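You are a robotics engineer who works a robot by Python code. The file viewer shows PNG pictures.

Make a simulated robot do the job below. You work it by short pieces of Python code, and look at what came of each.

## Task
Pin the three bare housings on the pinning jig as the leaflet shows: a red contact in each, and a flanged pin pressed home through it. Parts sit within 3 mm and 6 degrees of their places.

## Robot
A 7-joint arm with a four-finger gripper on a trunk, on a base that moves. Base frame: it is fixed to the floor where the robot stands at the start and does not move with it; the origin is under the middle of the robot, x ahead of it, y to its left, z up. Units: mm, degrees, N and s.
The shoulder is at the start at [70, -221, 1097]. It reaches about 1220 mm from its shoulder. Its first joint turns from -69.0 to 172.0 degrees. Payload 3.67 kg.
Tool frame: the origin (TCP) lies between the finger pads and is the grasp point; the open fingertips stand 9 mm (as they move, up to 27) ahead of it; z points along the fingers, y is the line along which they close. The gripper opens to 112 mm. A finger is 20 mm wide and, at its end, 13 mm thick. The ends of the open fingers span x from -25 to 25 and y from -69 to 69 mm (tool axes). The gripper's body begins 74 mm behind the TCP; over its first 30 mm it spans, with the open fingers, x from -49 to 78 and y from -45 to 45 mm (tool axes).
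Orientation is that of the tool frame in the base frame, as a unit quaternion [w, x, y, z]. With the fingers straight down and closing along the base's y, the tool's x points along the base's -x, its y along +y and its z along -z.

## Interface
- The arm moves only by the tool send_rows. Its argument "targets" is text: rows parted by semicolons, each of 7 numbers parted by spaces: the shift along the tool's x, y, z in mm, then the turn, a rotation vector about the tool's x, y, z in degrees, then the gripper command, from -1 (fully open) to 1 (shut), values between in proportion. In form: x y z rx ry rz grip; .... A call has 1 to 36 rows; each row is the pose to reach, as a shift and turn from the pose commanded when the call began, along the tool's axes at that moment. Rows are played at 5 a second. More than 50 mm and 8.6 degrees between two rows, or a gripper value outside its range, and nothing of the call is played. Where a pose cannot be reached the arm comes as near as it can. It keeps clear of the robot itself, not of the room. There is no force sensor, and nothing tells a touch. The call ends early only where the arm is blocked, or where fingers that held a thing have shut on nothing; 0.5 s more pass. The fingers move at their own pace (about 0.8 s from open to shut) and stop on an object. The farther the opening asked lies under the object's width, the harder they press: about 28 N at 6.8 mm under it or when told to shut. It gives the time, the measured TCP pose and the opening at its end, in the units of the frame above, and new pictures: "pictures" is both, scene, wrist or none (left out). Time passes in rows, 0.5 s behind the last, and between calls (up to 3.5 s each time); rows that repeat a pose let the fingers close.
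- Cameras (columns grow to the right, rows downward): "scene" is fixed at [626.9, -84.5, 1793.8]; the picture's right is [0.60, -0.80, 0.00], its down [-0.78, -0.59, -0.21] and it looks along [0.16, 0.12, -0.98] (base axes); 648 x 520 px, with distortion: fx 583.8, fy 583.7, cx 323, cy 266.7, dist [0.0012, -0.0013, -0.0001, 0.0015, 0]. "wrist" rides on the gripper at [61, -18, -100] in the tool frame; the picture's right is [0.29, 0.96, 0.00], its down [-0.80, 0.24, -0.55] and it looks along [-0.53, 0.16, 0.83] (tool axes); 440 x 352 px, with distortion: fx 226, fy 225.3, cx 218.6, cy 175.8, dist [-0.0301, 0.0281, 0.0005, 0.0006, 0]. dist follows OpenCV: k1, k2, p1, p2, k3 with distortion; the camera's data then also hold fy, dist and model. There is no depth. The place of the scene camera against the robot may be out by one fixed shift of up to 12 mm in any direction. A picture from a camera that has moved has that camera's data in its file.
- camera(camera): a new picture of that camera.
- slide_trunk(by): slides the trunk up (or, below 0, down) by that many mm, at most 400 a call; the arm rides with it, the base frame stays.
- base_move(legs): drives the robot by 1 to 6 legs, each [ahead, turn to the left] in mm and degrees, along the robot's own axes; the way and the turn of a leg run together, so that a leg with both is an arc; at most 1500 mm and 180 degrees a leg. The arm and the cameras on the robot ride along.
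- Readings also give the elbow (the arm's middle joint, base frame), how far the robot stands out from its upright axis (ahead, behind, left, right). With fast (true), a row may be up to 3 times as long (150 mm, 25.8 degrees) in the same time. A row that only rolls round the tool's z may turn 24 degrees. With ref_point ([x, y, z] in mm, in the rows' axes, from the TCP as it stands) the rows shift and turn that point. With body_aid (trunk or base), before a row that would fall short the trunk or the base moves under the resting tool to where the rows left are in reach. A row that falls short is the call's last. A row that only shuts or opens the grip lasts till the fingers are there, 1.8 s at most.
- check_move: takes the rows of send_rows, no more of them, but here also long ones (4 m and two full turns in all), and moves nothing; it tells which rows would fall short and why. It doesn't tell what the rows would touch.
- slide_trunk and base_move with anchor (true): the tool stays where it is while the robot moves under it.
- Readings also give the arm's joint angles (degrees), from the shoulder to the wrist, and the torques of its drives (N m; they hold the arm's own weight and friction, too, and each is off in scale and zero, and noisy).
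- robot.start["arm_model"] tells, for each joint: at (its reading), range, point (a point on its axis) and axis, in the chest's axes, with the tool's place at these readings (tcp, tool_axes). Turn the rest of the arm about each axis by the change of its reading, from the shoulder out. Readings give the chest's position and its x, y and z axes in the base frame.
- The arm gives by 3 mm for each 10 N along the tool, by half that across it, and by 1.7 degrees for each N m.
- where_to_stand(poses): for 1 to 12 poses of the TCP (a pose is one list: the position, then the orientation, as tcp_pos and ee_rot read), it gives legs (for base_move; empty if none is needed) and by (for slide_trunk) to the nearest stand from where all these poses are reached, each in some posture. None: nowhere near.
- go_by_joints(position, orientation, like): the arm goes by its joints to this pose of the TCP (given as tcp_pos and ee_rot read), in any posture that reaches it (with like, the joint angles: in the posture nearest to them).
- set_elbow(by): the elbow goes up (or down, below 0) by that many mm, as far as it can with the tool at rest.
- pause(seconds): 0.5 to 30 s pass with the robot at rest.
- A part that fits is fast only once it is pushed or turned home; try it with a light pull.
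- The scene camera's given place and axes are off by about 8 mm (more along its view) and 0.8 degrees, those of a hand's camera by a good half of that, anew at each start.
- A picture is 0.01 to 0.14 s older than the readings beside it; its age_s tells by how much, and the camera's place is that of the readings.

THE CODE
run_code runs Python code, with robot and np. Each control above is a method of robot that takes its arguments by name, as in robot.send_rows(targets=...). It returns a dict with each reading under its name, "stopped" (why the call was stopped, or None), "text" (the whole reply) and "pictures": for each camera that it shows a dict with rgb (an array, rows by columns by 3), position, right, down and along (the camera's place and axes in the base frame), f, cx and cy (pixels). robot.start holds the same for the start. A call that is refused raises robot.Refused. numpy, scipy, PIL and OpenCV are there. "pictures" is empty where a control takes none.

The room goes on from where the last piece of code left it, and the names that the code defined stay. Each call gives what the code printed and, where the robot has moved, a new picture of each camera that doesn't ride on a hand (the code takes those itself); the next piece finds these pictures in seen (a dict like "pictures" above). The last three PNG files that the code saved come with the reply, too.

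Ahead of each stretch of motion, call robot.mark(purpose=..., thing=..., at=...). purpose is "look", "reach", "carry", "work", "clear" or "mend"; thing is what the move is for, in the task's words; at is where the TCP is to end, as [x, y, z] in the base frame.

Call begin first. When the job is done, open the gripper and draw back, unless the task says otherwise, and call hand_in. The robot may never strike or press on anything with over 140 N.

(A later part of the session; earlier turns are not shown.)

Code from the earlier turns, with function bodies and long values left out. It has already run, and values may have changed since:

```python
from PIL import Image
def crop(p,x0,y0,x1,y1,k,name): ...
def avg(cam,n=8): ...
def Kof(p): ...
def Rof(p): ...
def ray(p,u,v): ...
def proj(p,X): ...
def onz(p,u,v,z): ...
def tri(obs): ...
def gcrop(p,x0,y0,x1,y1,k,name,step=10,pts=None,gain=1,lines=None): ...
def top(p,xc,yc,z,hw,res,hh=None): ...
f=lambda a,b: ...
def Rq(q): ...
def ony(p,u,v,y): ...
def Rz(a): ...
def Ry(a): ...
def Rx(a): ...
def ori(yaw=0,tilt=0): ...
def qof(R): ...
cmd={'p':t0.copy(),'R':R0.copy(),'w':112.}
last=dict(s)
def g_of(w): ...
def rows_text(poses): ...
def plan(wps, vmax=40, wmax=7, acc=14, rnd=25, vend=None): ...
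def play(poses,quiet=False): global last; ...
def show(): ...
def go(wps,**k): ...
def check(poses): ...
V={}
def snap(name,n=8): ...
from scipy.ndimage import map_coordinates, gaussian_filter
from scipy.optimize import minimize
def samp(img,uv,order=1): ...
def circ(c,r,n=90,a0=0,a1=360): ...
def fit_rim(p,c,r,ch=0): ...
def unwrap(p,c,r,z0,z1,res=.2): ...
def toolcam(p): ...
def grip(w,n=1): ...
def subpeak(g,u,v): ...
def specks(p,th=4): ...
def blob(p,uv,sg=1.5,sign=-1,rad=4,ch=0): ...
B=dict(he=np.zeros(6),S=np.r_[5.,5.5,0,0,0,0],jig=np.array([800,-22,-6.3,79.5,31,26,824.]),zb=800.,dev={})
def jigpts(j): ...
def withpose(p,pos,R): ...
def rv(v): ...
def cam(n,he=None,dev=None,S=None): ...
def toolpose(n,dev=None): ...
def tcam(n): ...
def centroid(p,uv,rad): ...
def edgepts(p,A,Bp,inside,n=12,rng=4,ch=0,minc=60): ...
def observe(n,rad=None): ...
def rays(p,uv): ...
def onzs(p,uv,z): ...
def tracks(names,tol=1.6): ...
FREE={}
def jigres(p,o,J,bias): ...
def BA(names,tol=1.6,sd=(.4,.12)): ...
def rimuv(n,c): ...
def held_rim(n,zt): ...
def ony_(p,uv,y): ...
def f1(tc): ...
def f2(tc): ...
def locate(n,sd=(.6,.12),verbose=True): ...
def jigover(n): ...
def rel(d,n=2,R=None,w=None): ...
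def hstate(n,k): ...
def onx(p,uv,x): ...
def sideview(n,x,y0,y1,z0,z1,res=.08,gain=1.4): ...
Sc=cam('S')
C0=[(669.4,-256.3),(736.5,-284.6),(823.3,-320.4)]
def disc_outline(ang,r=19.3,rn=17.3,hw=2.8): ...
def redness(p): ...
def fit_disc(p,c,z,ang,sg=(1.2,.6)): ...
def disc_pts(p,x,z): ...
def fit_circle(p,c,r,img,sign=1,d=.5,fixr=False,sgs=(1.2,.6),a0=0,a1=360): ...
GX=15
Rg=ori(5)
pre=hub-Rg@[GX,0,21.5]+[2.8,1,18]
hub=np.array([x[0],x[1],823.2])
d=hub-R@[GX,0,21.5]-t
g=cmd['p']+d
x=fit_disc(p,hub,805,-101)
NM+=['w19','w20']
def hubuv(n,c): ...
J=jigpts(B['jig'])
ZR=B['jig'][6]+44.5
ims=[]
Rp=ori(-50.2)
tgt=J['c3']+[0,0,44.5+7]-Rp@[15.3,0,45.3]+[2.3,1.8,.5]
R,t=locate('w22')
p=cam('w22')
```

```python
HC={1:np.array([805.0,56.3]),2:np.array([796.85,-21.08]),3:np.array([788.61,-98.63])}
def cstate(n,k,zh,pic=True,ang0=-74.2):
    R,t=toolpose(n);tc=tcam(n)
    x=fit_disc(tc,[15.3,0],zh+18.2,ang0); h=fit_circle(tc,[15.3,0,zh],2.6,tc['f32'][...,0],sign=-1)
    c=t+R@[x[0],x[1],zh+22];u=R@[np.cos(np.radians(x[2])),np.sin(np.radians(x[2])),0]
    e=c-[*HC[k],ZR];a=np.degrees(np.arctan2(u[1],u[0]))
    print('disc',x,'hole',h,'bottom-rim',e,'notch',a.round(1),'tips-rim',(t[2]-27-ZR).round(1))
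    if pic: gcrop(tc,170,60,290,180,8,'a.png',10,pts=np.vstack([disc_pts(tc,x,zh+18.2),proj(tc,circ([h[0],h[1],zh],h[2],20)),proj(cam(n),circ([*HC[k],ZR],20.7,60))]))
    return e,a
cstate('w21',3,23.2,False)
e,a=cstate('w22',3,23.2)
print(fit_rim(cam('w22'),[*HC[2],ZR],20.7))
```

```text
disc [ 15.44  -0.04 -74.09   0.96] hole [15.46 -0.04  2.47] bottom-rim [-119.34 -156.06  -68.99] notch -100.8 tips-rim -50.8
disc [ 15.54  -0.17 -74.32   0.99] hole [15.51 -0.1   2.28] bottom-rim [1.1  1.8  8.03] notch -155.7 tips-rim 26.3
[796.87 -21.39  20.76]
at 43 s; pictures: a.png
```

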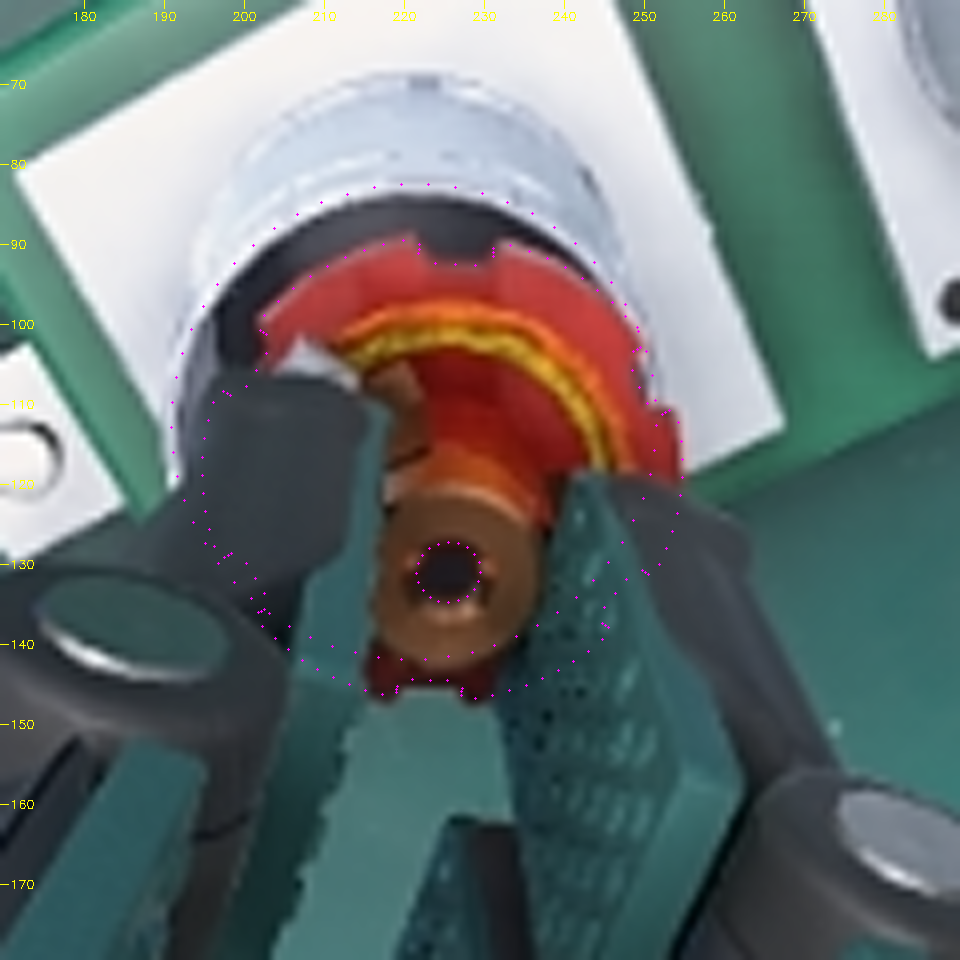

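```python
play(rel([-e[0],-e[1],-6.5],3,R=ori(-50.5)))
snap('w23',10);locate('w23');e,a=cstate('w23',3,23.2)
```

```text
t 43.7 tcp [798.2, -110.6, 918.0] err [-1.67 -0.57  1.12] rot err [-0.05 -0.1  -0.17] w 14.5
   q [110.6, 32.8, 65.2, 93.7, 106.8, 76.1, -74.3] tq [44.59, -0.02, 14.98, -8.87, -0.01, -0.51, -0.37] elbow [500.2, -475.9, 1244.5] chest [0.2, -1.1, 1097.4]
w23 pts ['sb1', 'sb2', 'sf3'] edges 65 specks 14 dev [-1.22  0.1   0.49 -0.02  0.06 -0.05] tcp est [ 798.16 -110.69  917.17] cmd-est [ 1.71  0.66 -0.29] rot [-0.04 -0.12 -0.08]
disc [ 15.41  -0.13 -73.8    1.  ] hole [15.47 -0.28  2.43] bottom-rim [-0.24 -0.26  1.36] notch -156.8 tips-rim 19.6
at 44 s; pictures: scene, a.png
```

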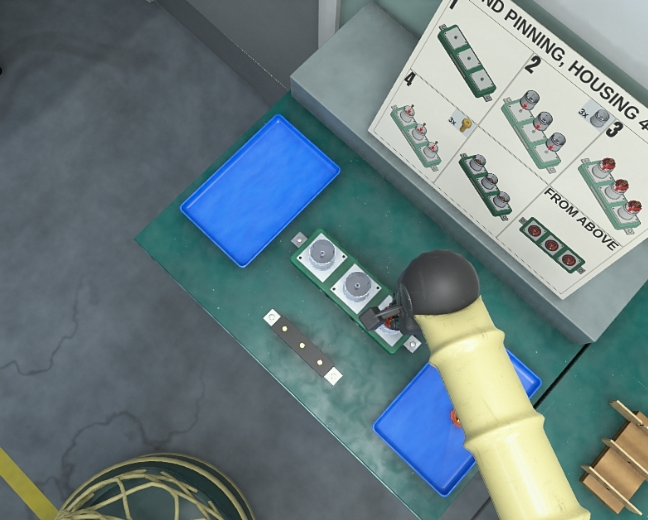

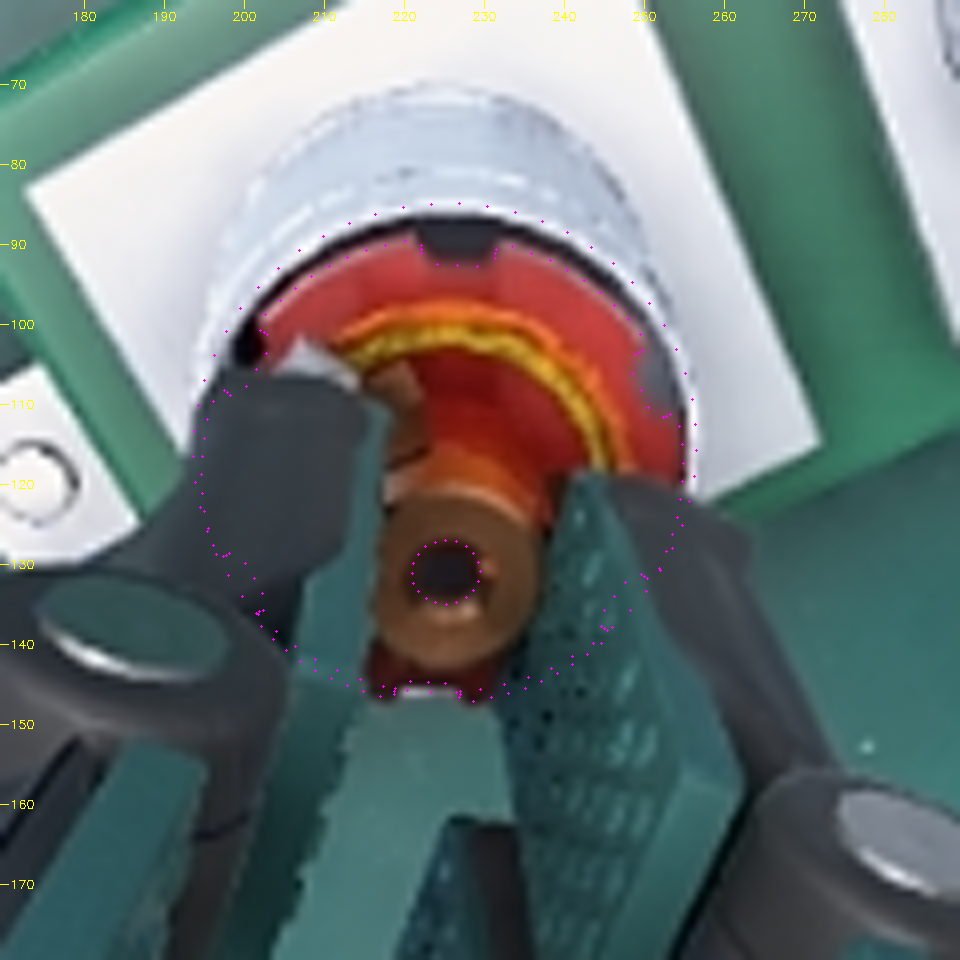

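```python
p0=cmd['p']+[-e[0],-e[1],0]
play([(p0+[0,0,-d],cmd['R'],0) for d in(2,5.5,9,12,14.5,16.5,18)])
snap('w24',10);locate('w24');e,a=cstate('w24',3,23.2)
```

```text
t 45.4 tcp [799.5, -111.4, 899.5] err [-0.61 -1.64  0.62] rot err [-0.05 -0.1  -0.17] w 14.5
   q [109.6, 32.6, 64.6, 93.8, 106.0, 74.9, -73.9] tq [44.87, 0.36, 15.82, -9.14, -0.17, -0.19, -0.18] elbow [505.6, -473.6, 1233.4] chest [0.2, -1.0, 1097.3]
w24 pts ['sb1', 'sb2', 'sf3'] edges 52 specks 16 dev [-0.53  1.02 -0.93 -0.06  0.01  0.  ] tcp est [ 798.   -110.    898.97] cmd-est [ 2.11  0.24 -0.1 ] rot [-0.08 -0.09 -0.06]
disc [ 17.32   2.14 -72.72   0.81] hole [15.45 -0.28  2.44] bottom-rim [  0.11   3.3  -16.84] notch -157.8 tips-rim 1.4
at 45 s; pictures: scene, a.png
```

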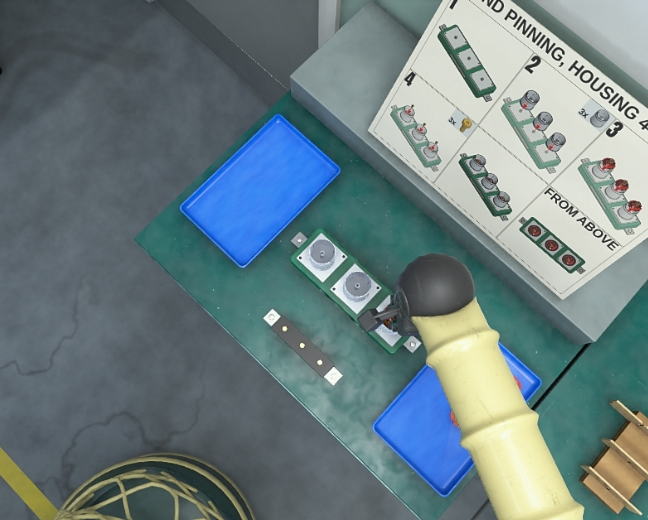

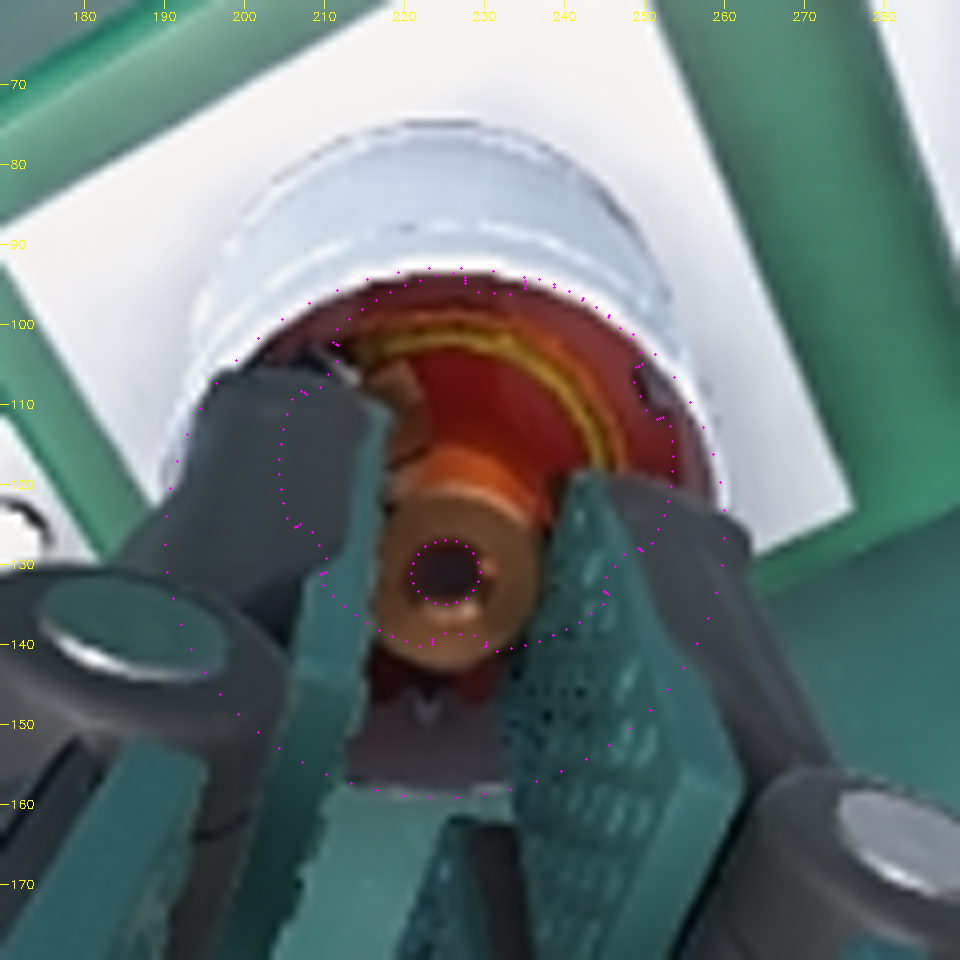

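```python
robot.mark(purpose='clear',thing='first red contact',at=list(cmd['p']+[0,0,20]))
grip(30)
def seat(n,k,name='a.png'):
    p=cam(n);best=[]
    f=p['f32'];g=gaussian_filter(f[...,0],.6)
    for z in np.arange(ZR-16,ZR+8,.25):
        best.append((samp(g,proj(p,circ([*HC[k],z],3.8))).mean()-samp(g,proj(p,circ([*HC[k],z],1.9))).mean(),z))
    z=max(best)[1];print('hub top - rim',z-ZR)
    a=gcrop(p,170,60,290,180,7,None,10,gain=1.3,pts=np.vstack([proj(p,circ([*HC[k],z],6.7,30)),proj(p,circ([*HC[k],ZR],20.7,60)),disc_pts(p,np.r_[HC[k],-156,.98],z-18.2)]))
    Image.fromarray(a).save(name);return z
snap('w25',16);locate('w25');seat('w25',3)
```

```text
t 46.1 tcp [799.3, -111.5, 899.9] err [-0.81 -1.74  1.02] rot err [ 0.1  -0.05 -0.17] w 29.5
   q [109.6, 32.6, 64.6, 93.8, 106.0, 74.9, -73.9] tq [45.22, -0.9, 13.66, -7.31, -0.16, -0.57, -0.05] elbow [504.6, -474.7, 1236.4] chest [0.2, -1.1, 1097.3]
w25 pts ['sb1', 'sb2', 'sf3'] edges 46 specks 17 dev [-0.46  1.   -1.1  -0.07 -0.01 -0.01] tcp est [ 797.82 -110.08  899.27] cmd-est [ 2.29  0.31 -0.39] rot [-0.06 -0.09 -0.08]
hub top - rim -13.0
at 46 s; pictures: scene, a.png
```

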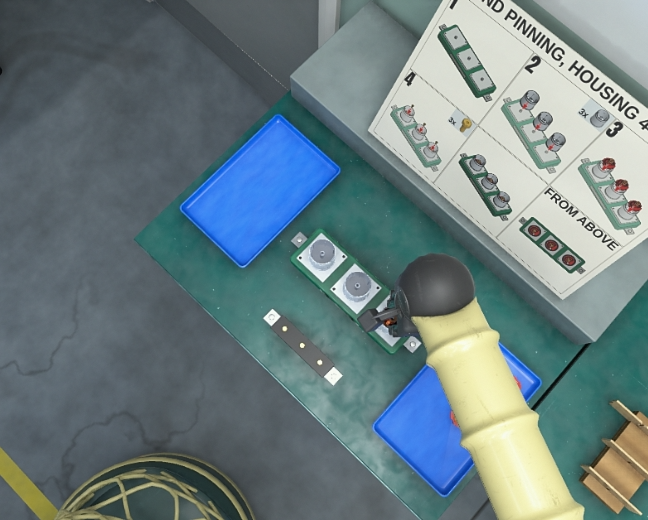

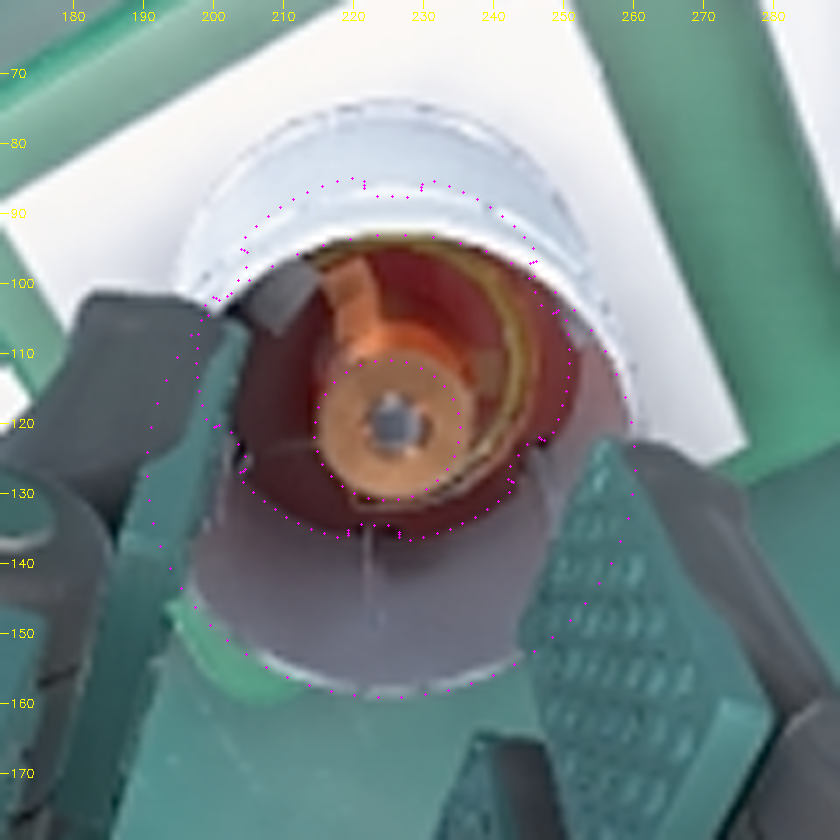

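```python
hub=np.array([823.1,-319.8,823.5]);Rg=ori(-15)
pre=hub-Rg@[GX,0,22.5]+[2.8,1,17]
robot.mark(purpose='reach',thing='second red contact',at=list(pre-[0,0,17]))
go([(cmd['p']+[0,0,16],cmd['R'],30),(pre+[-10,60,40],ori(-22),30),(pre,Rg,30)],rnd=30)
snap('w26',16);R,t=locate('w26');p=cam('w26')
x=fit_disc(p,hub,805.3,-135.5);print(x)
gcrop(p,0,0,440,352,2,'a.png',20,pts=np.vstack([disc_pts(p,x,805.3),proj(p,circ([x[0],x[1],823.5],6.5,30))]))
S1=avg('scene',6);S1=withpose(S1,cam('S')['position'],Rof(cam('S')))
Image.fromarray(top(S1,797,-21,850,125,.2,45)).save('b.png')
```

```text
t 48.6 tcp [839.0, -323.0, 862.6] err [-1.39 -0.32 -0.4 ] rot err [-0.01 -0.11 -0.06] w 29.5
   q [106.0, 46.4, 64.4, 87.1, 101.8, 76.8, -128.1] tq [44.17, -1.71, 14.13, -7.81, 0.0, -0.1, -0.11] elbow [440.8, -571.8, 1188.3] chest [0.2, -1.1, 1097.4]
w26 pts [] edges 0 specks 9 dev [-0.22  0.67  1.56  0.08  0.03  0.03] tcp est [ 838.22 -322.8   863.87] cmd-est [ 2.17  0.12 -0.87] rot [-0.05 -0.25  0.19]
[ 822.91 -319.17 -135.63    0.97]
at 49 s; pictures: scene, a.png, b.png
```

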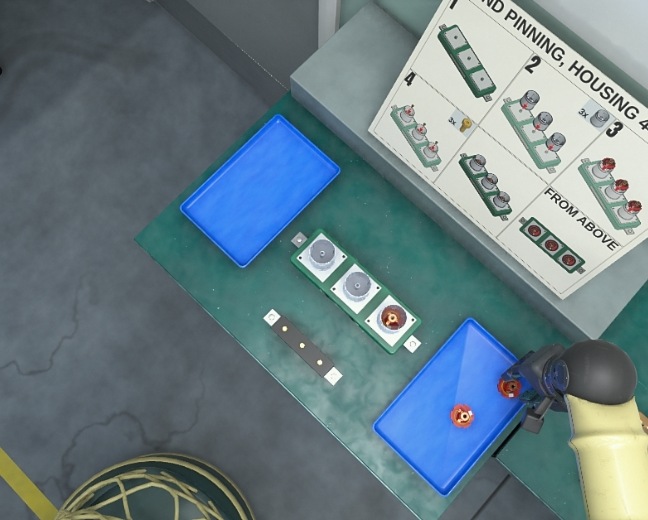

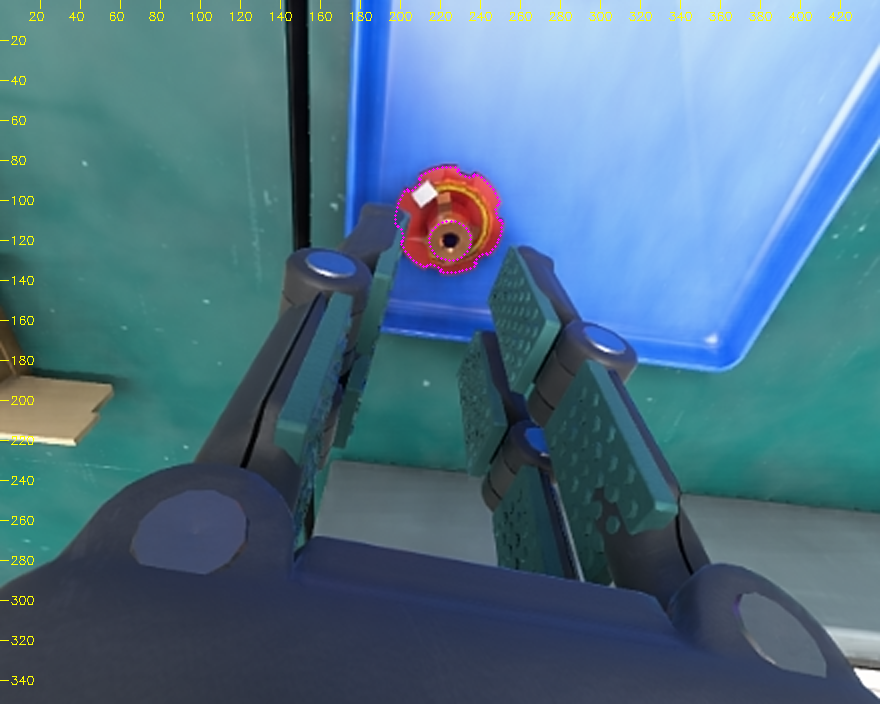

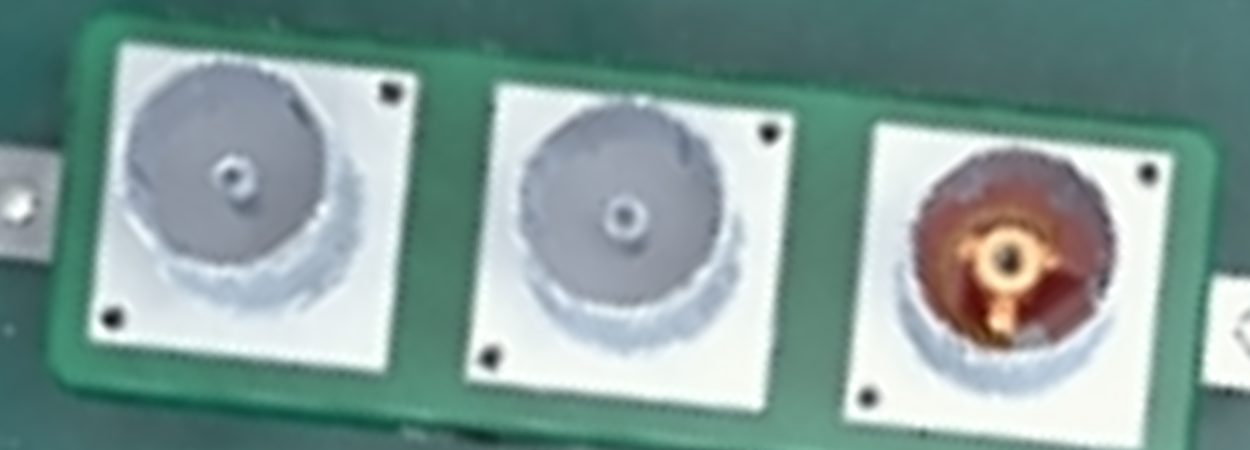

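```python
def take_contact(x,R,t,Rg,n):
    hub=np.array([x[0],x[1],823.5]);d=hub-R@[GX,0,22.3]-t;print(d)
    g=cmd['p']+d
    play(plan([(g,Rg,24)],vend=8)+[(g,Rg,0)])
    snap(n,12);R,t=locate(n);p=cam(n)
    x2=fit_disc(p,hub,805.3,x[2]);h=R.T@(np.array([x2[0],x2[1],823.5])-t);print(x2,h)
    u=R.T@[np.cos(np.radians(x2[2])),np.sin(np.radians(x2[2])),0]
    return g,x2,h,np.degrees(np.arctan2(u[1],u[0]))
g,x2,h,at=take_contact(x,R,t,Rg,'w27')
if 12<last['grip_width']<16.5 and abs(h[0]-15)<2.5:
    yaw=-15+(-155.7-x2[2]);Rp=ori(yaw);print(yaw)
    tgt=np.array([*HC[2],ZR+2.5])-Rp@[h[0],0,h[2]+22]+[1.7,1.0,-.2]
    robot.mark(purpose='carry',thing='second red contact',at=list(tgt-[0,0,19]))
    go([(g+[0,0,50],Rg,0),([tgt[0]+8,-180,tgt[2]+16],ori(-25),0),(tgt+[0,0,16],Rp,0),(tgt,Rp,0)],rnd=25,vend=7)
    snap('w28',16);R,t=locate('w28');e,a=cstate('w28',2,h[2],ang0=at)
    gcrop(V['w28'],0,0,440,352,3,'b.png',20,pts=jigover('w28'))
```

```text
[ -0.91  -0.19 -18.01]
t 49.9 tcp [837.9, -323.8, 845.4] err [-1.58 -0.93  0.41] rot err [-0.01 -0.11 -0.06] w 14.0
   q [104.9, 46.4, 63.9, 87.3, 101.2, 75.5, -127.9] tq [44.86, -1.85, 14.57, -7.27, 0.01, -0.23, -0.1] elbow [442.2, -576.6, 1180.9] chest [0.3, -1.3, 1097.4]
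w27 pts [] edges 0 specks 0 dev [0. 0. 0. 0. 0. 0.] tcp est [ 836.54 -323.88  846.71] cmd-est [ 2.94  1.01 -1.72] rot [-0.08 -0.28  0.1 ]
[ 822.87 -320.19 -136.84    0.98] [14.28  0.05 23.14]
-33.85805461998581
t 53.0 tcp [807.9, -29.7, 918.0] err [-2.51 -1.67 -0.01] rot err [ 0.03  0.11 -0.11] w 14.0
   q [108.7, 25.2, 67.6, 89.2, 107.6, 76.6, -87.5] tq [48.36, 3.66, 14.14, -9.74, -0.34, -0.17, -0.21] elbow [534.7, -413.2, 1240.0] chest [0.2, -1.0, 1097.8]
w28 pts ['sf1', 'sb1', 'sf2', 'sf3'] edges 94 specks 14 dev [ 1.19  0.6  -0.18 -0.05 -0.04 -0.04] tcp est [807.43 -29.37 918.66] cmd-est [ 2.98  1.34 -0.65] rot [ 0.07 -0.12  0.08]
disc [ 14.55  -0.23 -57.03   1.01] hole [14.26  0.16  2.36] bottom-rim [-1.55 -0.33  2.93] notch -156.7 tips-rim 21.1
at 53 s; pictures: scene, a.png, b.png
```

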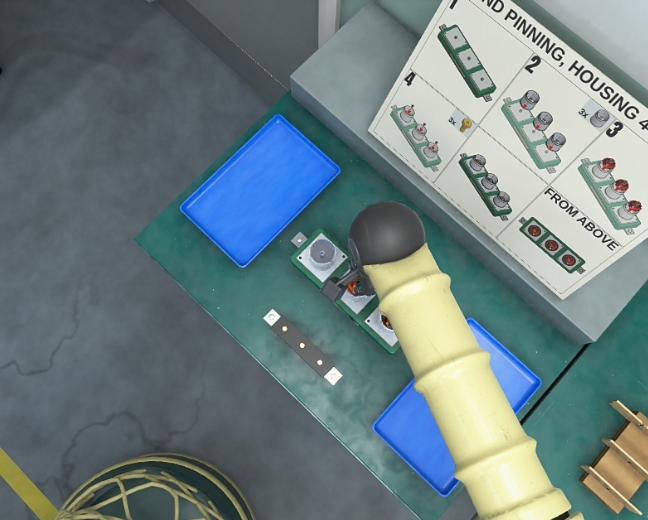

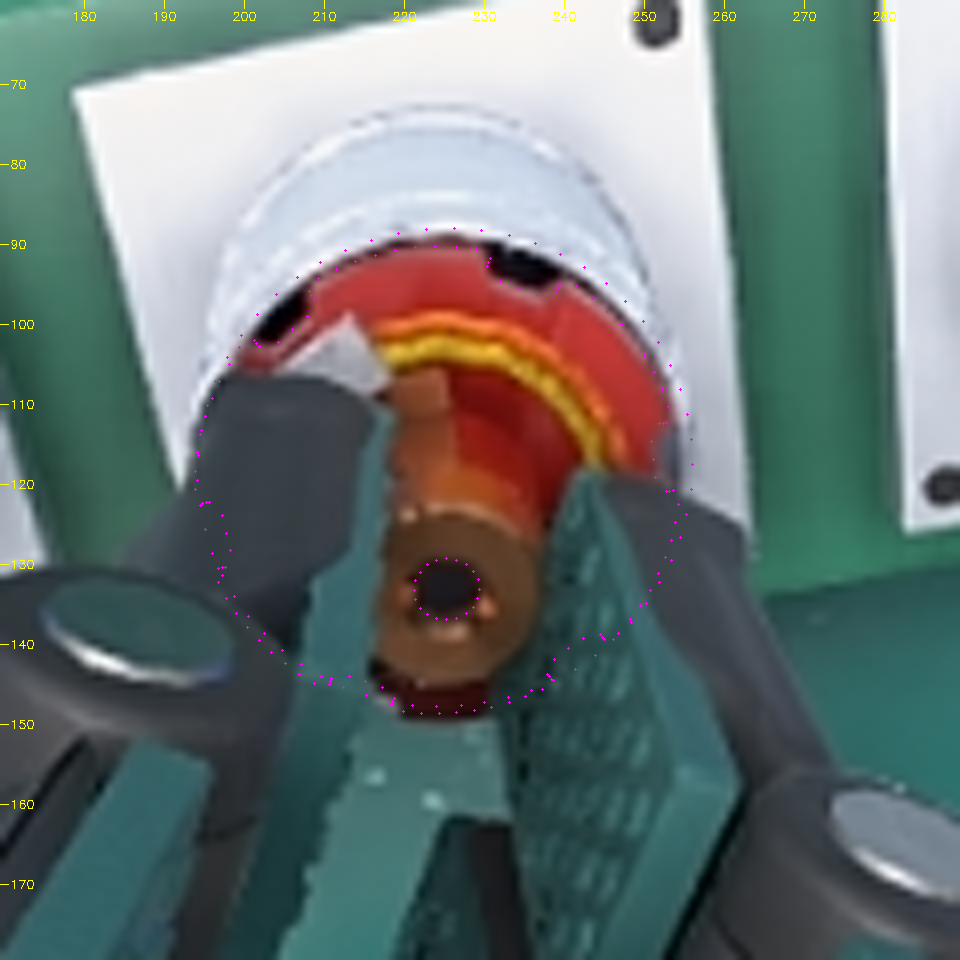

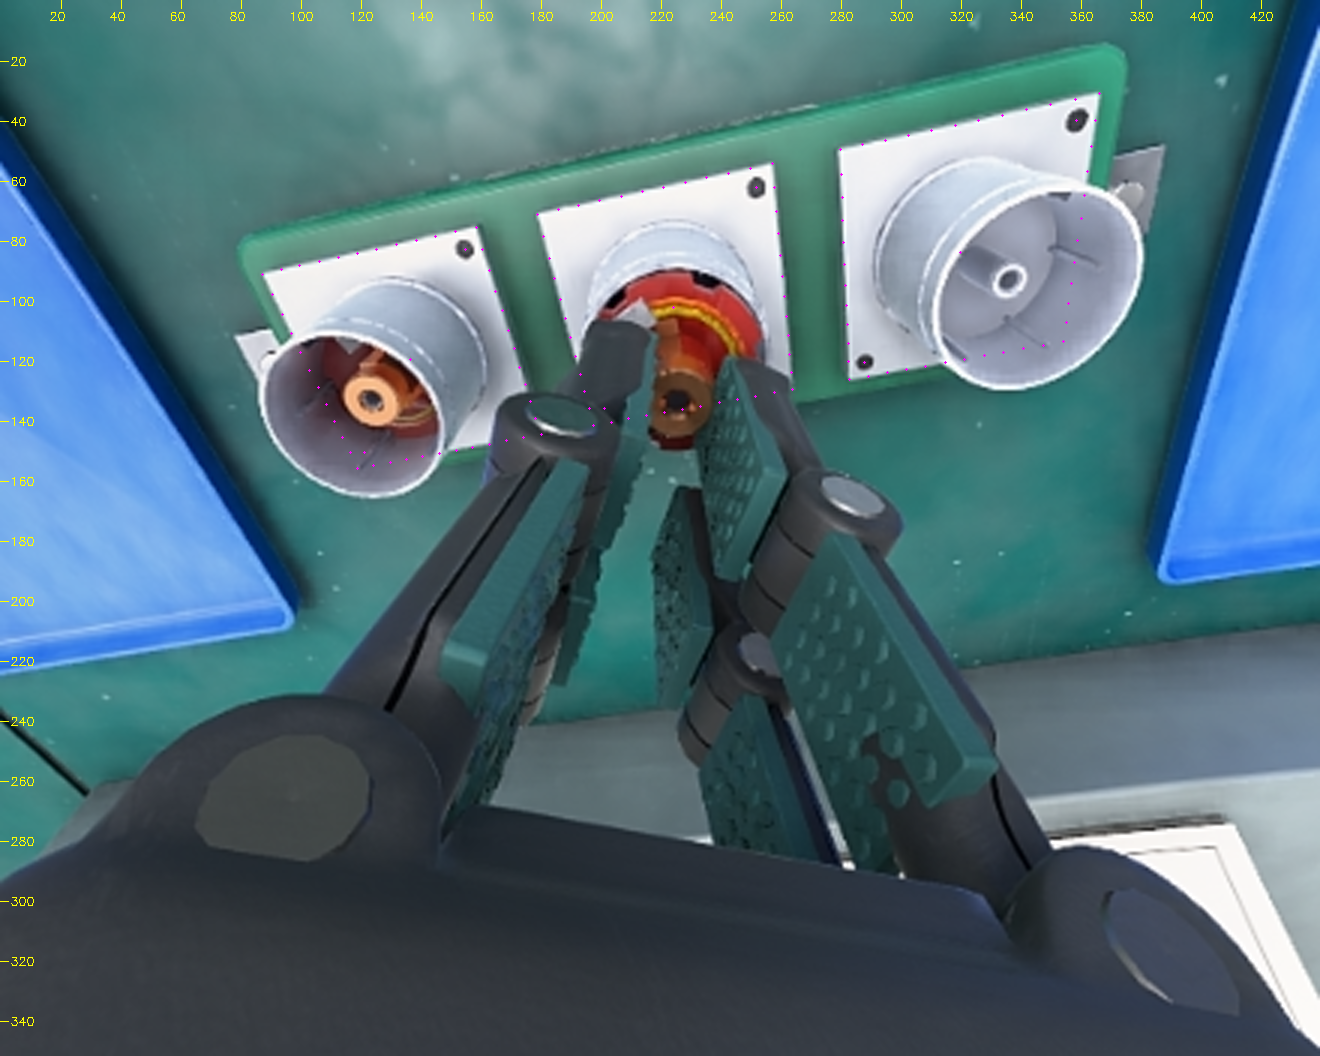

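```python
p=cam('w28')
c1=fit_rim(p,[*HC[1],ZR],20.7);c3=fit_rim(p,[*HC[3],ZR],20.7);print(c1,c3);HC[1]=c1[:2]
obs=[]
for n in('w25','w28'):
    q=cam(n);xx=fit_circle(q,[*HC[3],ZR-11.5],6.7,q['f32'][...,0]+2*q['f32'][...,1]-2*q['f32'][...,2]);print(n,xx);obs.append((q,*proj(q,[xx[0],xx[1],ZR-11.5])[0]))
print('hub top',tri(obs),ZR)
gcrop(p,80,85,170,175,9,'b.png',pts=np.vstack([proj(p,circ([*c3[:2],ZR-11.5],6.7,30)),disc_pts(p,np.r_[c3[:2],-156,.98],ZR-11.5-18.2)]))
p0=cmd['p']+[-e[0]*.9,-e[1]*.7,0];Rp=ori(yaw+.6)
play([(p0+[0,0,-d],Rp,0) for d in(.5,2,5.5,9.5,13,15.8,18,19.6)])
snap('w29',10);locate('w29');e,a=cstate('w29',2,h[2],ang0=at)
```

```text
[804.8   55.98  20.73] [788.08 -97.83  20.73]
w25 [787.3  -96.91   7.57]
w28 [788.25 -97.78   6.64]
hub top (array([787.28, -96.7 , 860.79]), [array([0.3, 0.7]), array([-0.2, -0.7])]) 870.5762977449009
t 55.1 tcp [811.0, -27.2, 899.5] err [-0.8   0.6   1.09] rot err [ 0.11 -0.03 -0.21] w 14.0
   q [107.5, 24.9, 67.1, 88.9, 106.7, 75.4, -87.9] tq [48.05, 3.3, 13.29, -8.45, -0.2, -0.3, 0.06] elbow [538.0, -410.1, 1229.1] chest [0.0, -1.0, 1097.8]
w29 pts ['sf1', 'sb1', 'sf2', 'sf3'] edges 93 specks 11 dev [0.24 1.12 0.09 0.03 0.03 0.02] tcp est [809.96 -27.75 898.75] cmd-est [ 1.84 -0.06 -0.34] rot [ 0.06 -0.13 -0.02]
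disc [ 13.47   1.1  -61.22   0.97] hole [14.27  0.12  2.39] bottom-rim [  2.56   1.7  -16.98] notch -152.1 tips-rim 1.2
at 55 s; pictures: scene, b.png, a.png
```

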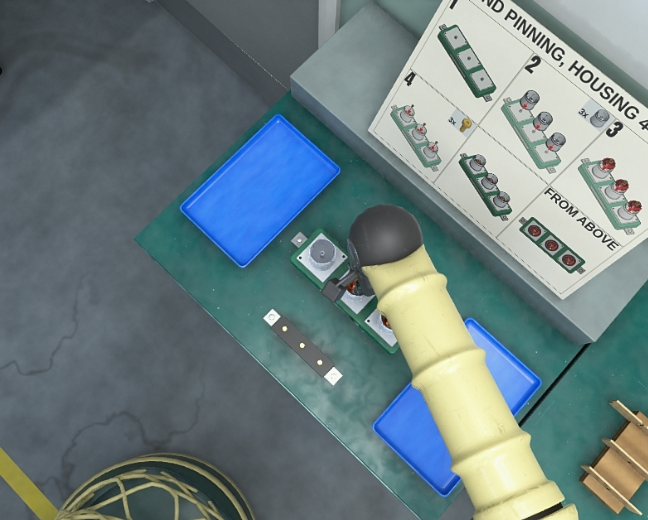

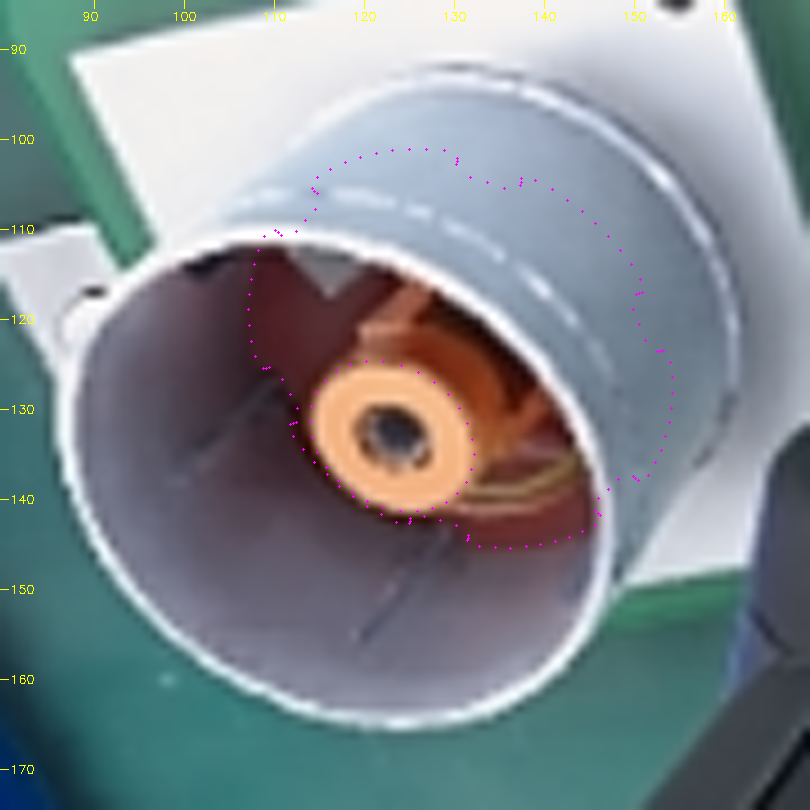

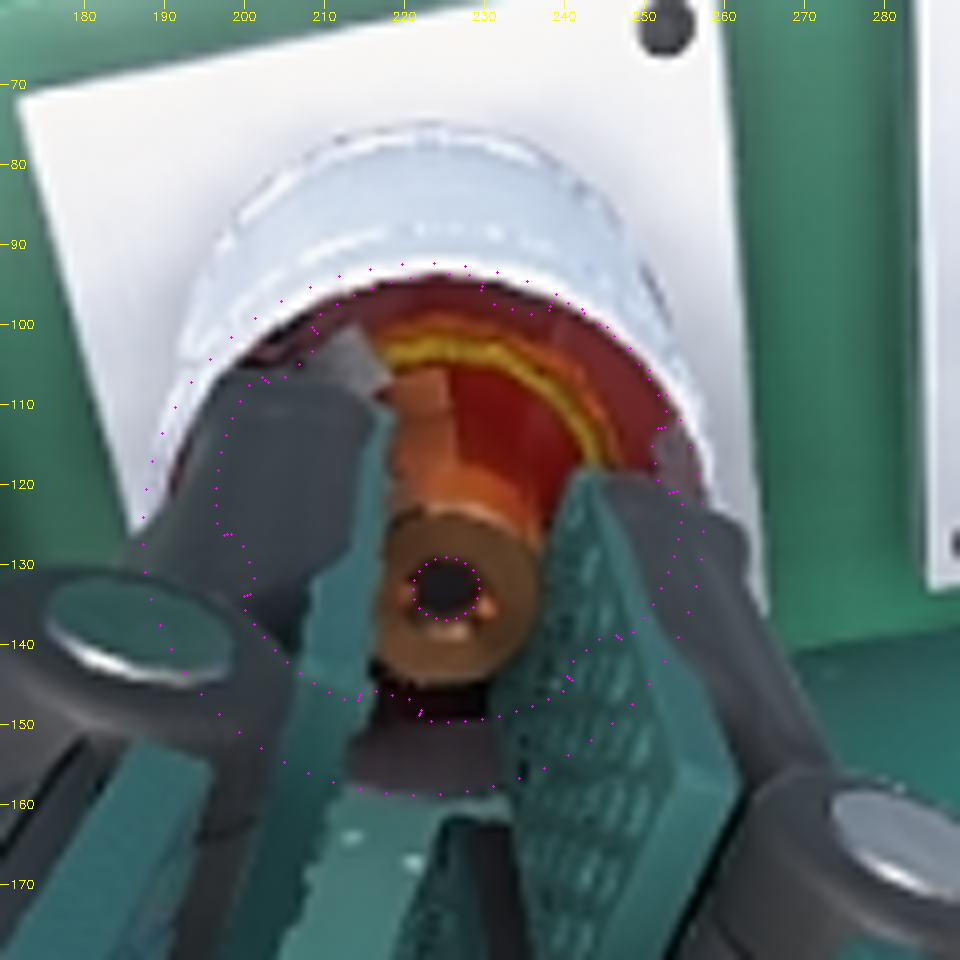

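```python
robot.mark(purpose='clear',thing='second red contact',at=list(cmd['p']+[0,0,20]))
p0=cmd['p']+[-.8,-.9,0]
play([(p0,cmd['R'],0),(p0,cmd['R'],0),(p0,cmd['R'],30)])
snap('w30',16);locate('w30');seat('w30',2)
print(fit_rim(cam('w30'),[*HC[2],ZR],20.7))
```

```text
t 56.0 tcp [808.2, -28.7, 900.4] err [-2.8   0.    1.99] rot err [ 0.11 -0.03 -0.21] w 29.7
   q [107.6, 25.1, 67.1, 89.2, 106.7, 75.4, -87.8] tq [44.97, 4.23, 13.77, -9.55, -0.02, -0.35, -0.02] elbow [536.6, -406.7, 1232.9] chest [0.1, -1.0, 1097.9]
w30 pts ['sf1', 'sb1', 'sf2', 'sf3'] edges 83 specks 13 dev [ 0.22  0.14 -0.42 -0.01  0.01  0.01] tcp est [808.36 -28.85 899.32] cmd-est [ 2.64  0.15 -0.91] rot [ 0.11 -0.15 -0.01]
hub top - rim -13.75
[796.27 -20.5   20.69]
at 56 s; pictures: scene, a.png
```

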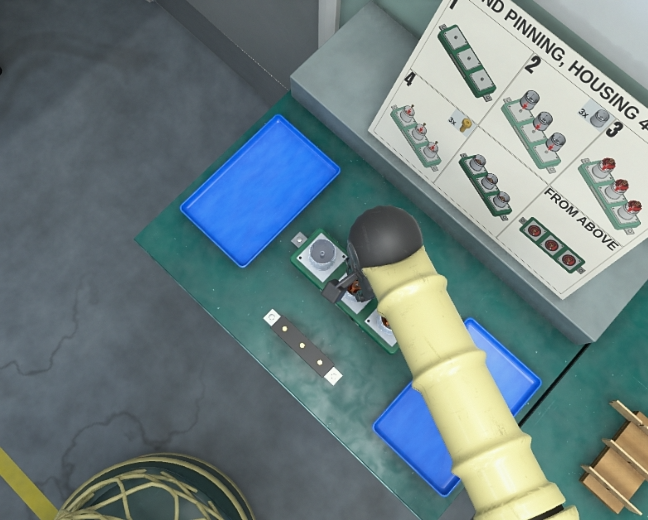

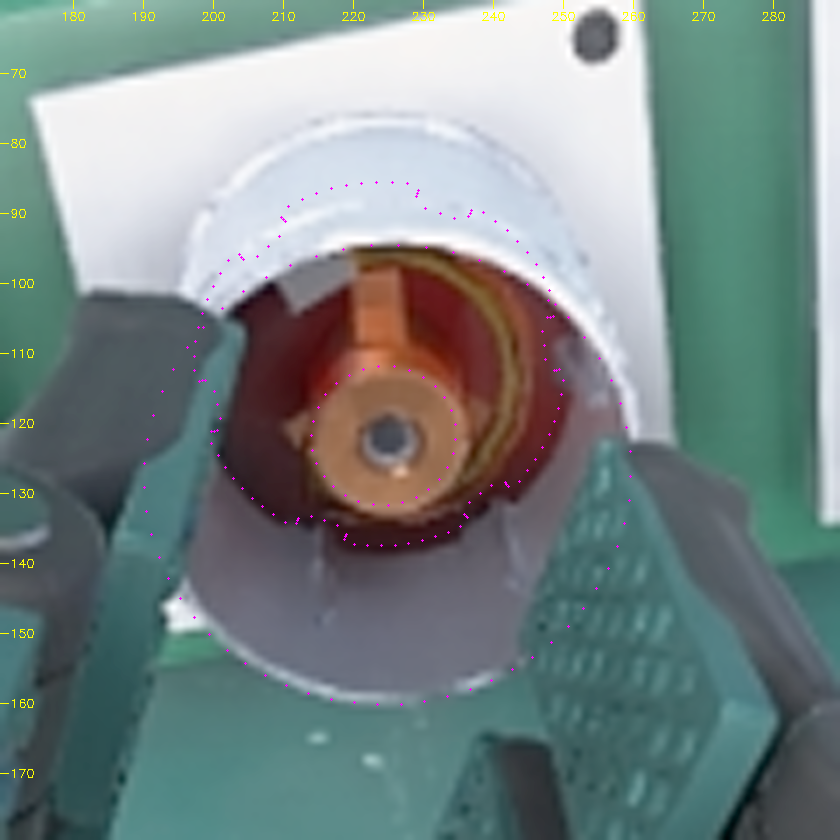

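```python
hub=np.array([736.5,-283.6,823.5]);Rg=ori(20)
pre=hub-Rg@[GX,0,22.5]+[2.6,.8,17]
ps=plan([(cmd['p']+[0,0,18],cmd['R'],30),(pre+[10,70,50],ori(10),30),(pre,Rg,30)],rnd=30)
check(ps+[([790,-100,935],ori(-50),0),([800,42,900],ori(-108),0)])
robot.mark(purpose='reach',thing='third red contact',at=list(pre-[0,0,17]))
play(ps)
snap('w31',16);R,t=locate('w31');p=cam('w31')
x=fit_disc(p,hub,805.3,-28);print(x)
gcrop(p,0,0,440,352,2,'a.png',20,pts=np.vstack([disc_pts(p,x,805.3),proj(p,circ([x[0],x[1],823.5],6.5,30))]))
S1=avg('scene',6);S1=withpose(S1,cam('S')['position'],Rof(cam('S')))
Image.fromarray(top(S1,797,-21,850,125,.2,45)).save('b.png')
```

```text
every row is in reach
t 58.8 tcp [753.4, -280.6, 860.6] err [ 0.2  -2.93 -2.4 ] rot err [ 0.25 -0.07 -0.55] w 29.7
   q [107.2, 51.0, 65.3, 102.4, 98.4, 76.8, -151.5] tq [40.08, -2.98, 14.95, -6.74, -0.18, -0.38, -0.03] elbow [413.0, -606.4, 1186.8] chest [0.2, -1.2, 1097.5]
w31 pts ['sf2', 'sf3'] edges 34 specks 9 dev [ 0.63 -1.1  -0.53  0.01  0.03 -0.07] tcp est [ 750.89 -279.08  861.78] cmd-est [2.3  1.41 1.22] rot [ 0.28 -0.13 -0.35]
[ 736.37 -283.02  -27.61    0.97]
at 59 s; pictures: scene, a.png, b.png
```

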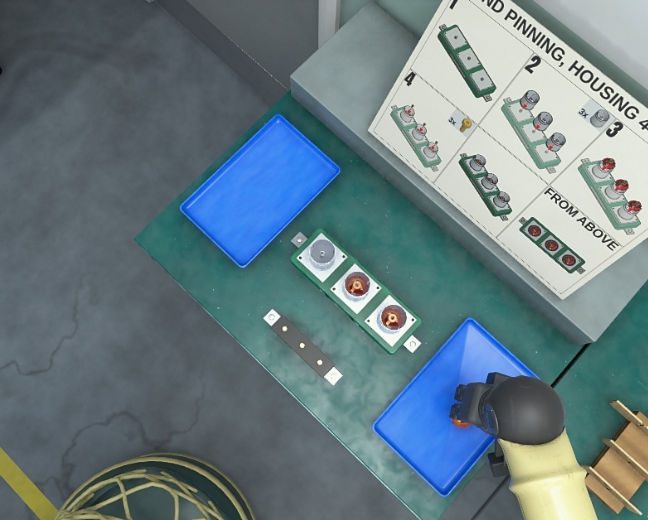

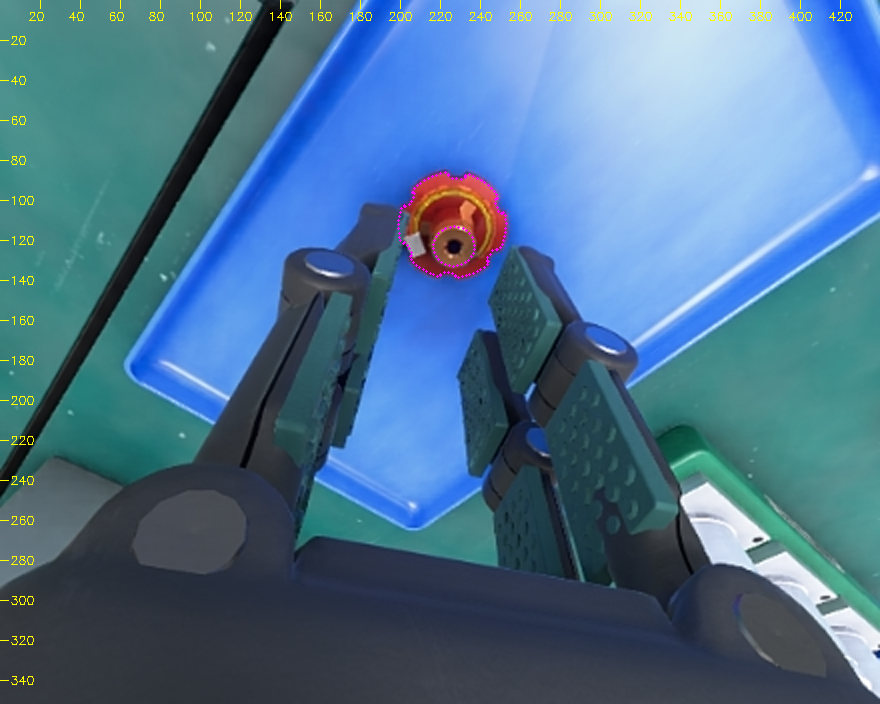

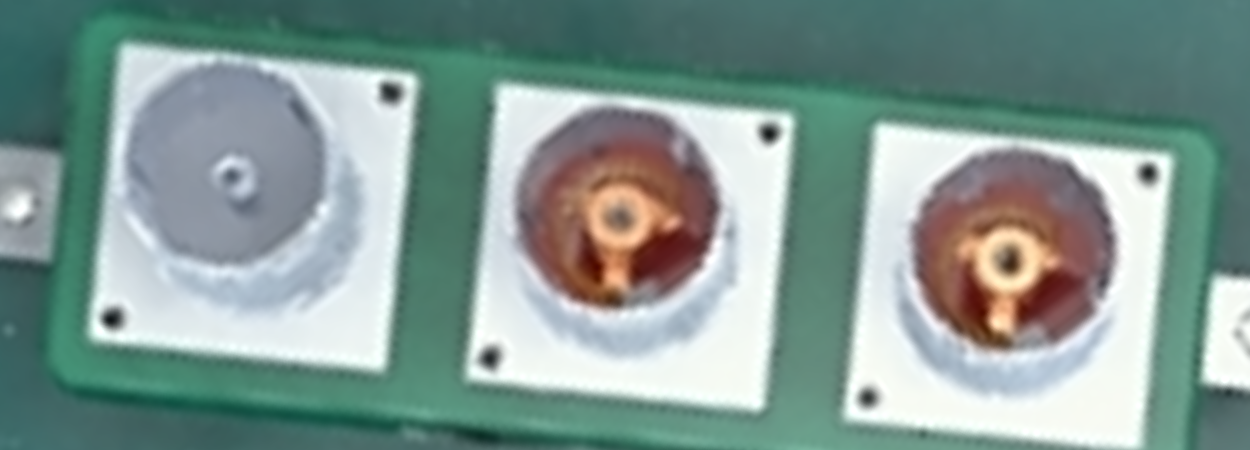

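```python
g,x2,h,at=take_contact(x,R,t,Rg,'w32')
if 12<last['grip_width']<16.5 and abs(h[0]-15)<2.5:
    yaw=19.7+(-156-x2[2]);Rp=ori(yaw);print(yaw)
    tgt=np.array([*HC[1],ZR+3.5])-Rp@[h[0],0,h[2]+22]+[1.9,1.0,-.2]
    robot.mark(purpose='carry',thing='third red contact',at=list(tgt-[0,0,20]))
    go([(g+[0,0,50],Rg,0),([770,-180,tgt[2]+16],ori(-25),0),(tgt+[0,0,16],Rp,0),(tgt,Rp,0)],rnd=25,vend=7,wmax=14)
    snap('w33',16);R,t=locate('w33');e,a=cstate('w33',1,h[2],ang0=at)
    gcrop(V['w33'],0,0,440,352,3,'b.png',20,pts=jigover('w33'))
```

```text
[ -0.45   1.   -15.93]
t 60.2 tcp [750.5, -278.4, 846.9] err [-2.25 -1.73 -0.17] rot err [ 0.34  0.06 -0.08] w 13.9
   q [106.3, 50.8, 64.8, 102.5, 97.7, 75.6, -151.6] tq [38.54, -3.38, 12.95, -6.45, -0.14, -0.21, -0.22] elbow [413.4, -604.6, 1182.8] chest [0.1, -1.2, 1097.5]
w32 pts ['sf3'] edges 27 specks 5 dev [-0.52 -0.66 -2.26 -0.06  0.04 -0.09] tcp est [ 749.69 -277.87  846.45] cmd-est [3.05 1.2  0.62] rot [ 0.23 -0.09  0.11]
[ 736.36 -282.59  -27.96    0.97] [14.21  0.08 22.91]
-108.34262808840568
Traceback (most recent call last):
  File "code46", line 7, in <module>
    go([(g+[0,0,50],Rg,0),([770,-180,tgt[2]+16],ori(-25),0),(tgt+[0,0,16],Rp,0),(tgt,Rp,0)],rnd=25,vend=7,wmax=14)
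    ~~^^^^^^^^^^^^^^^^^^^^^^^^^^^^^^^^^^^^^^^^^^^^^^^^^^^^^^^^^^^^^^^^^^^^^^^^^^^^^^^^^^^^^^^^^^^^^^^^^^^^^^^^^^^^
  File "code7", line 55, in go
    def go(wps,**k): return play(plan(wps,**k))
                            ~~~~^^^^^^^^^^^^^^^
  File "code7", line 44, in play
    r=robot.send_rows(targets=rows_text(ch)); last=r
Refused: row 4 steps farther than a row can; nothing moved
at 60 s; pictures: scene
```

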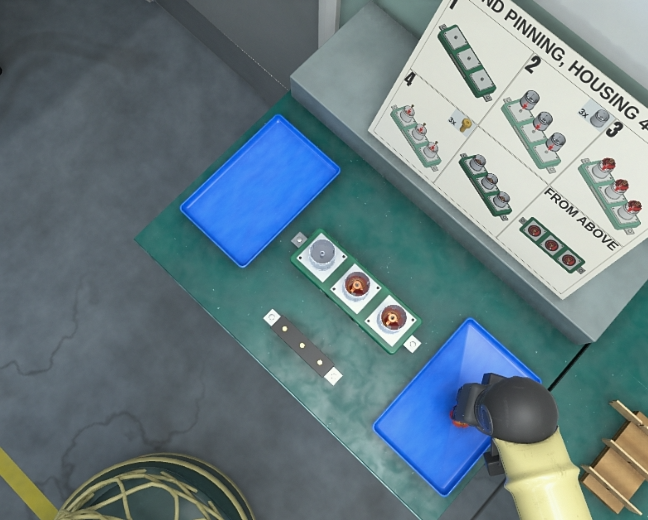

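```python
go([(g+[0,0,50],Rg,0),([770,-180,tgt[2]+16],ori(-25),0),(tgt+[0,0,16],Rp,0),(tgt,Rp,0)],rnd=25,vend=7,wmax=8.3)
snap('w33',16);R,t=locate('w33');e,a=cstate('w33',1,h[2],ang0=at)
gcrop(V['w33'],0,0,440,352,3,'b.png',20,pts=jigover('w33'))
```

```text
t 64.9 tcp [802.4, 43.4, 918.5] err [ 0.17 -0.09 -0.29] rot err [0.19 0.13 0.11] w 13.9
   q [112.0, 17.1, 62.9, 86.4, 113.4, 72.5, -11.1] tq [47.99, 4.45, 12.66, -9.33, -0.12, -0.24, -0.23] elbow [545.8, -341.7, 1271.8] chest [0.1, -0.9, 1097.3]
w33 pts ['sf1'] edges 39 specks 21 dev [ 1.1  -0.11 -0.27 -0.06 -0.11 -0.09] tcp est [801.63  43.35 919.83] cmd-est [ 0.59  0.14 -1.04] rot [-0.05  0.07  0.17]
disc [  14.16    0.13 -132.82    0.99] hole [13.61  0.19  3.15] bottom-rim [1.32 0.74 4.32] notch -155.4 tips-rim 22.3
at 65 s; pictures: scene, a.png, b.png
```

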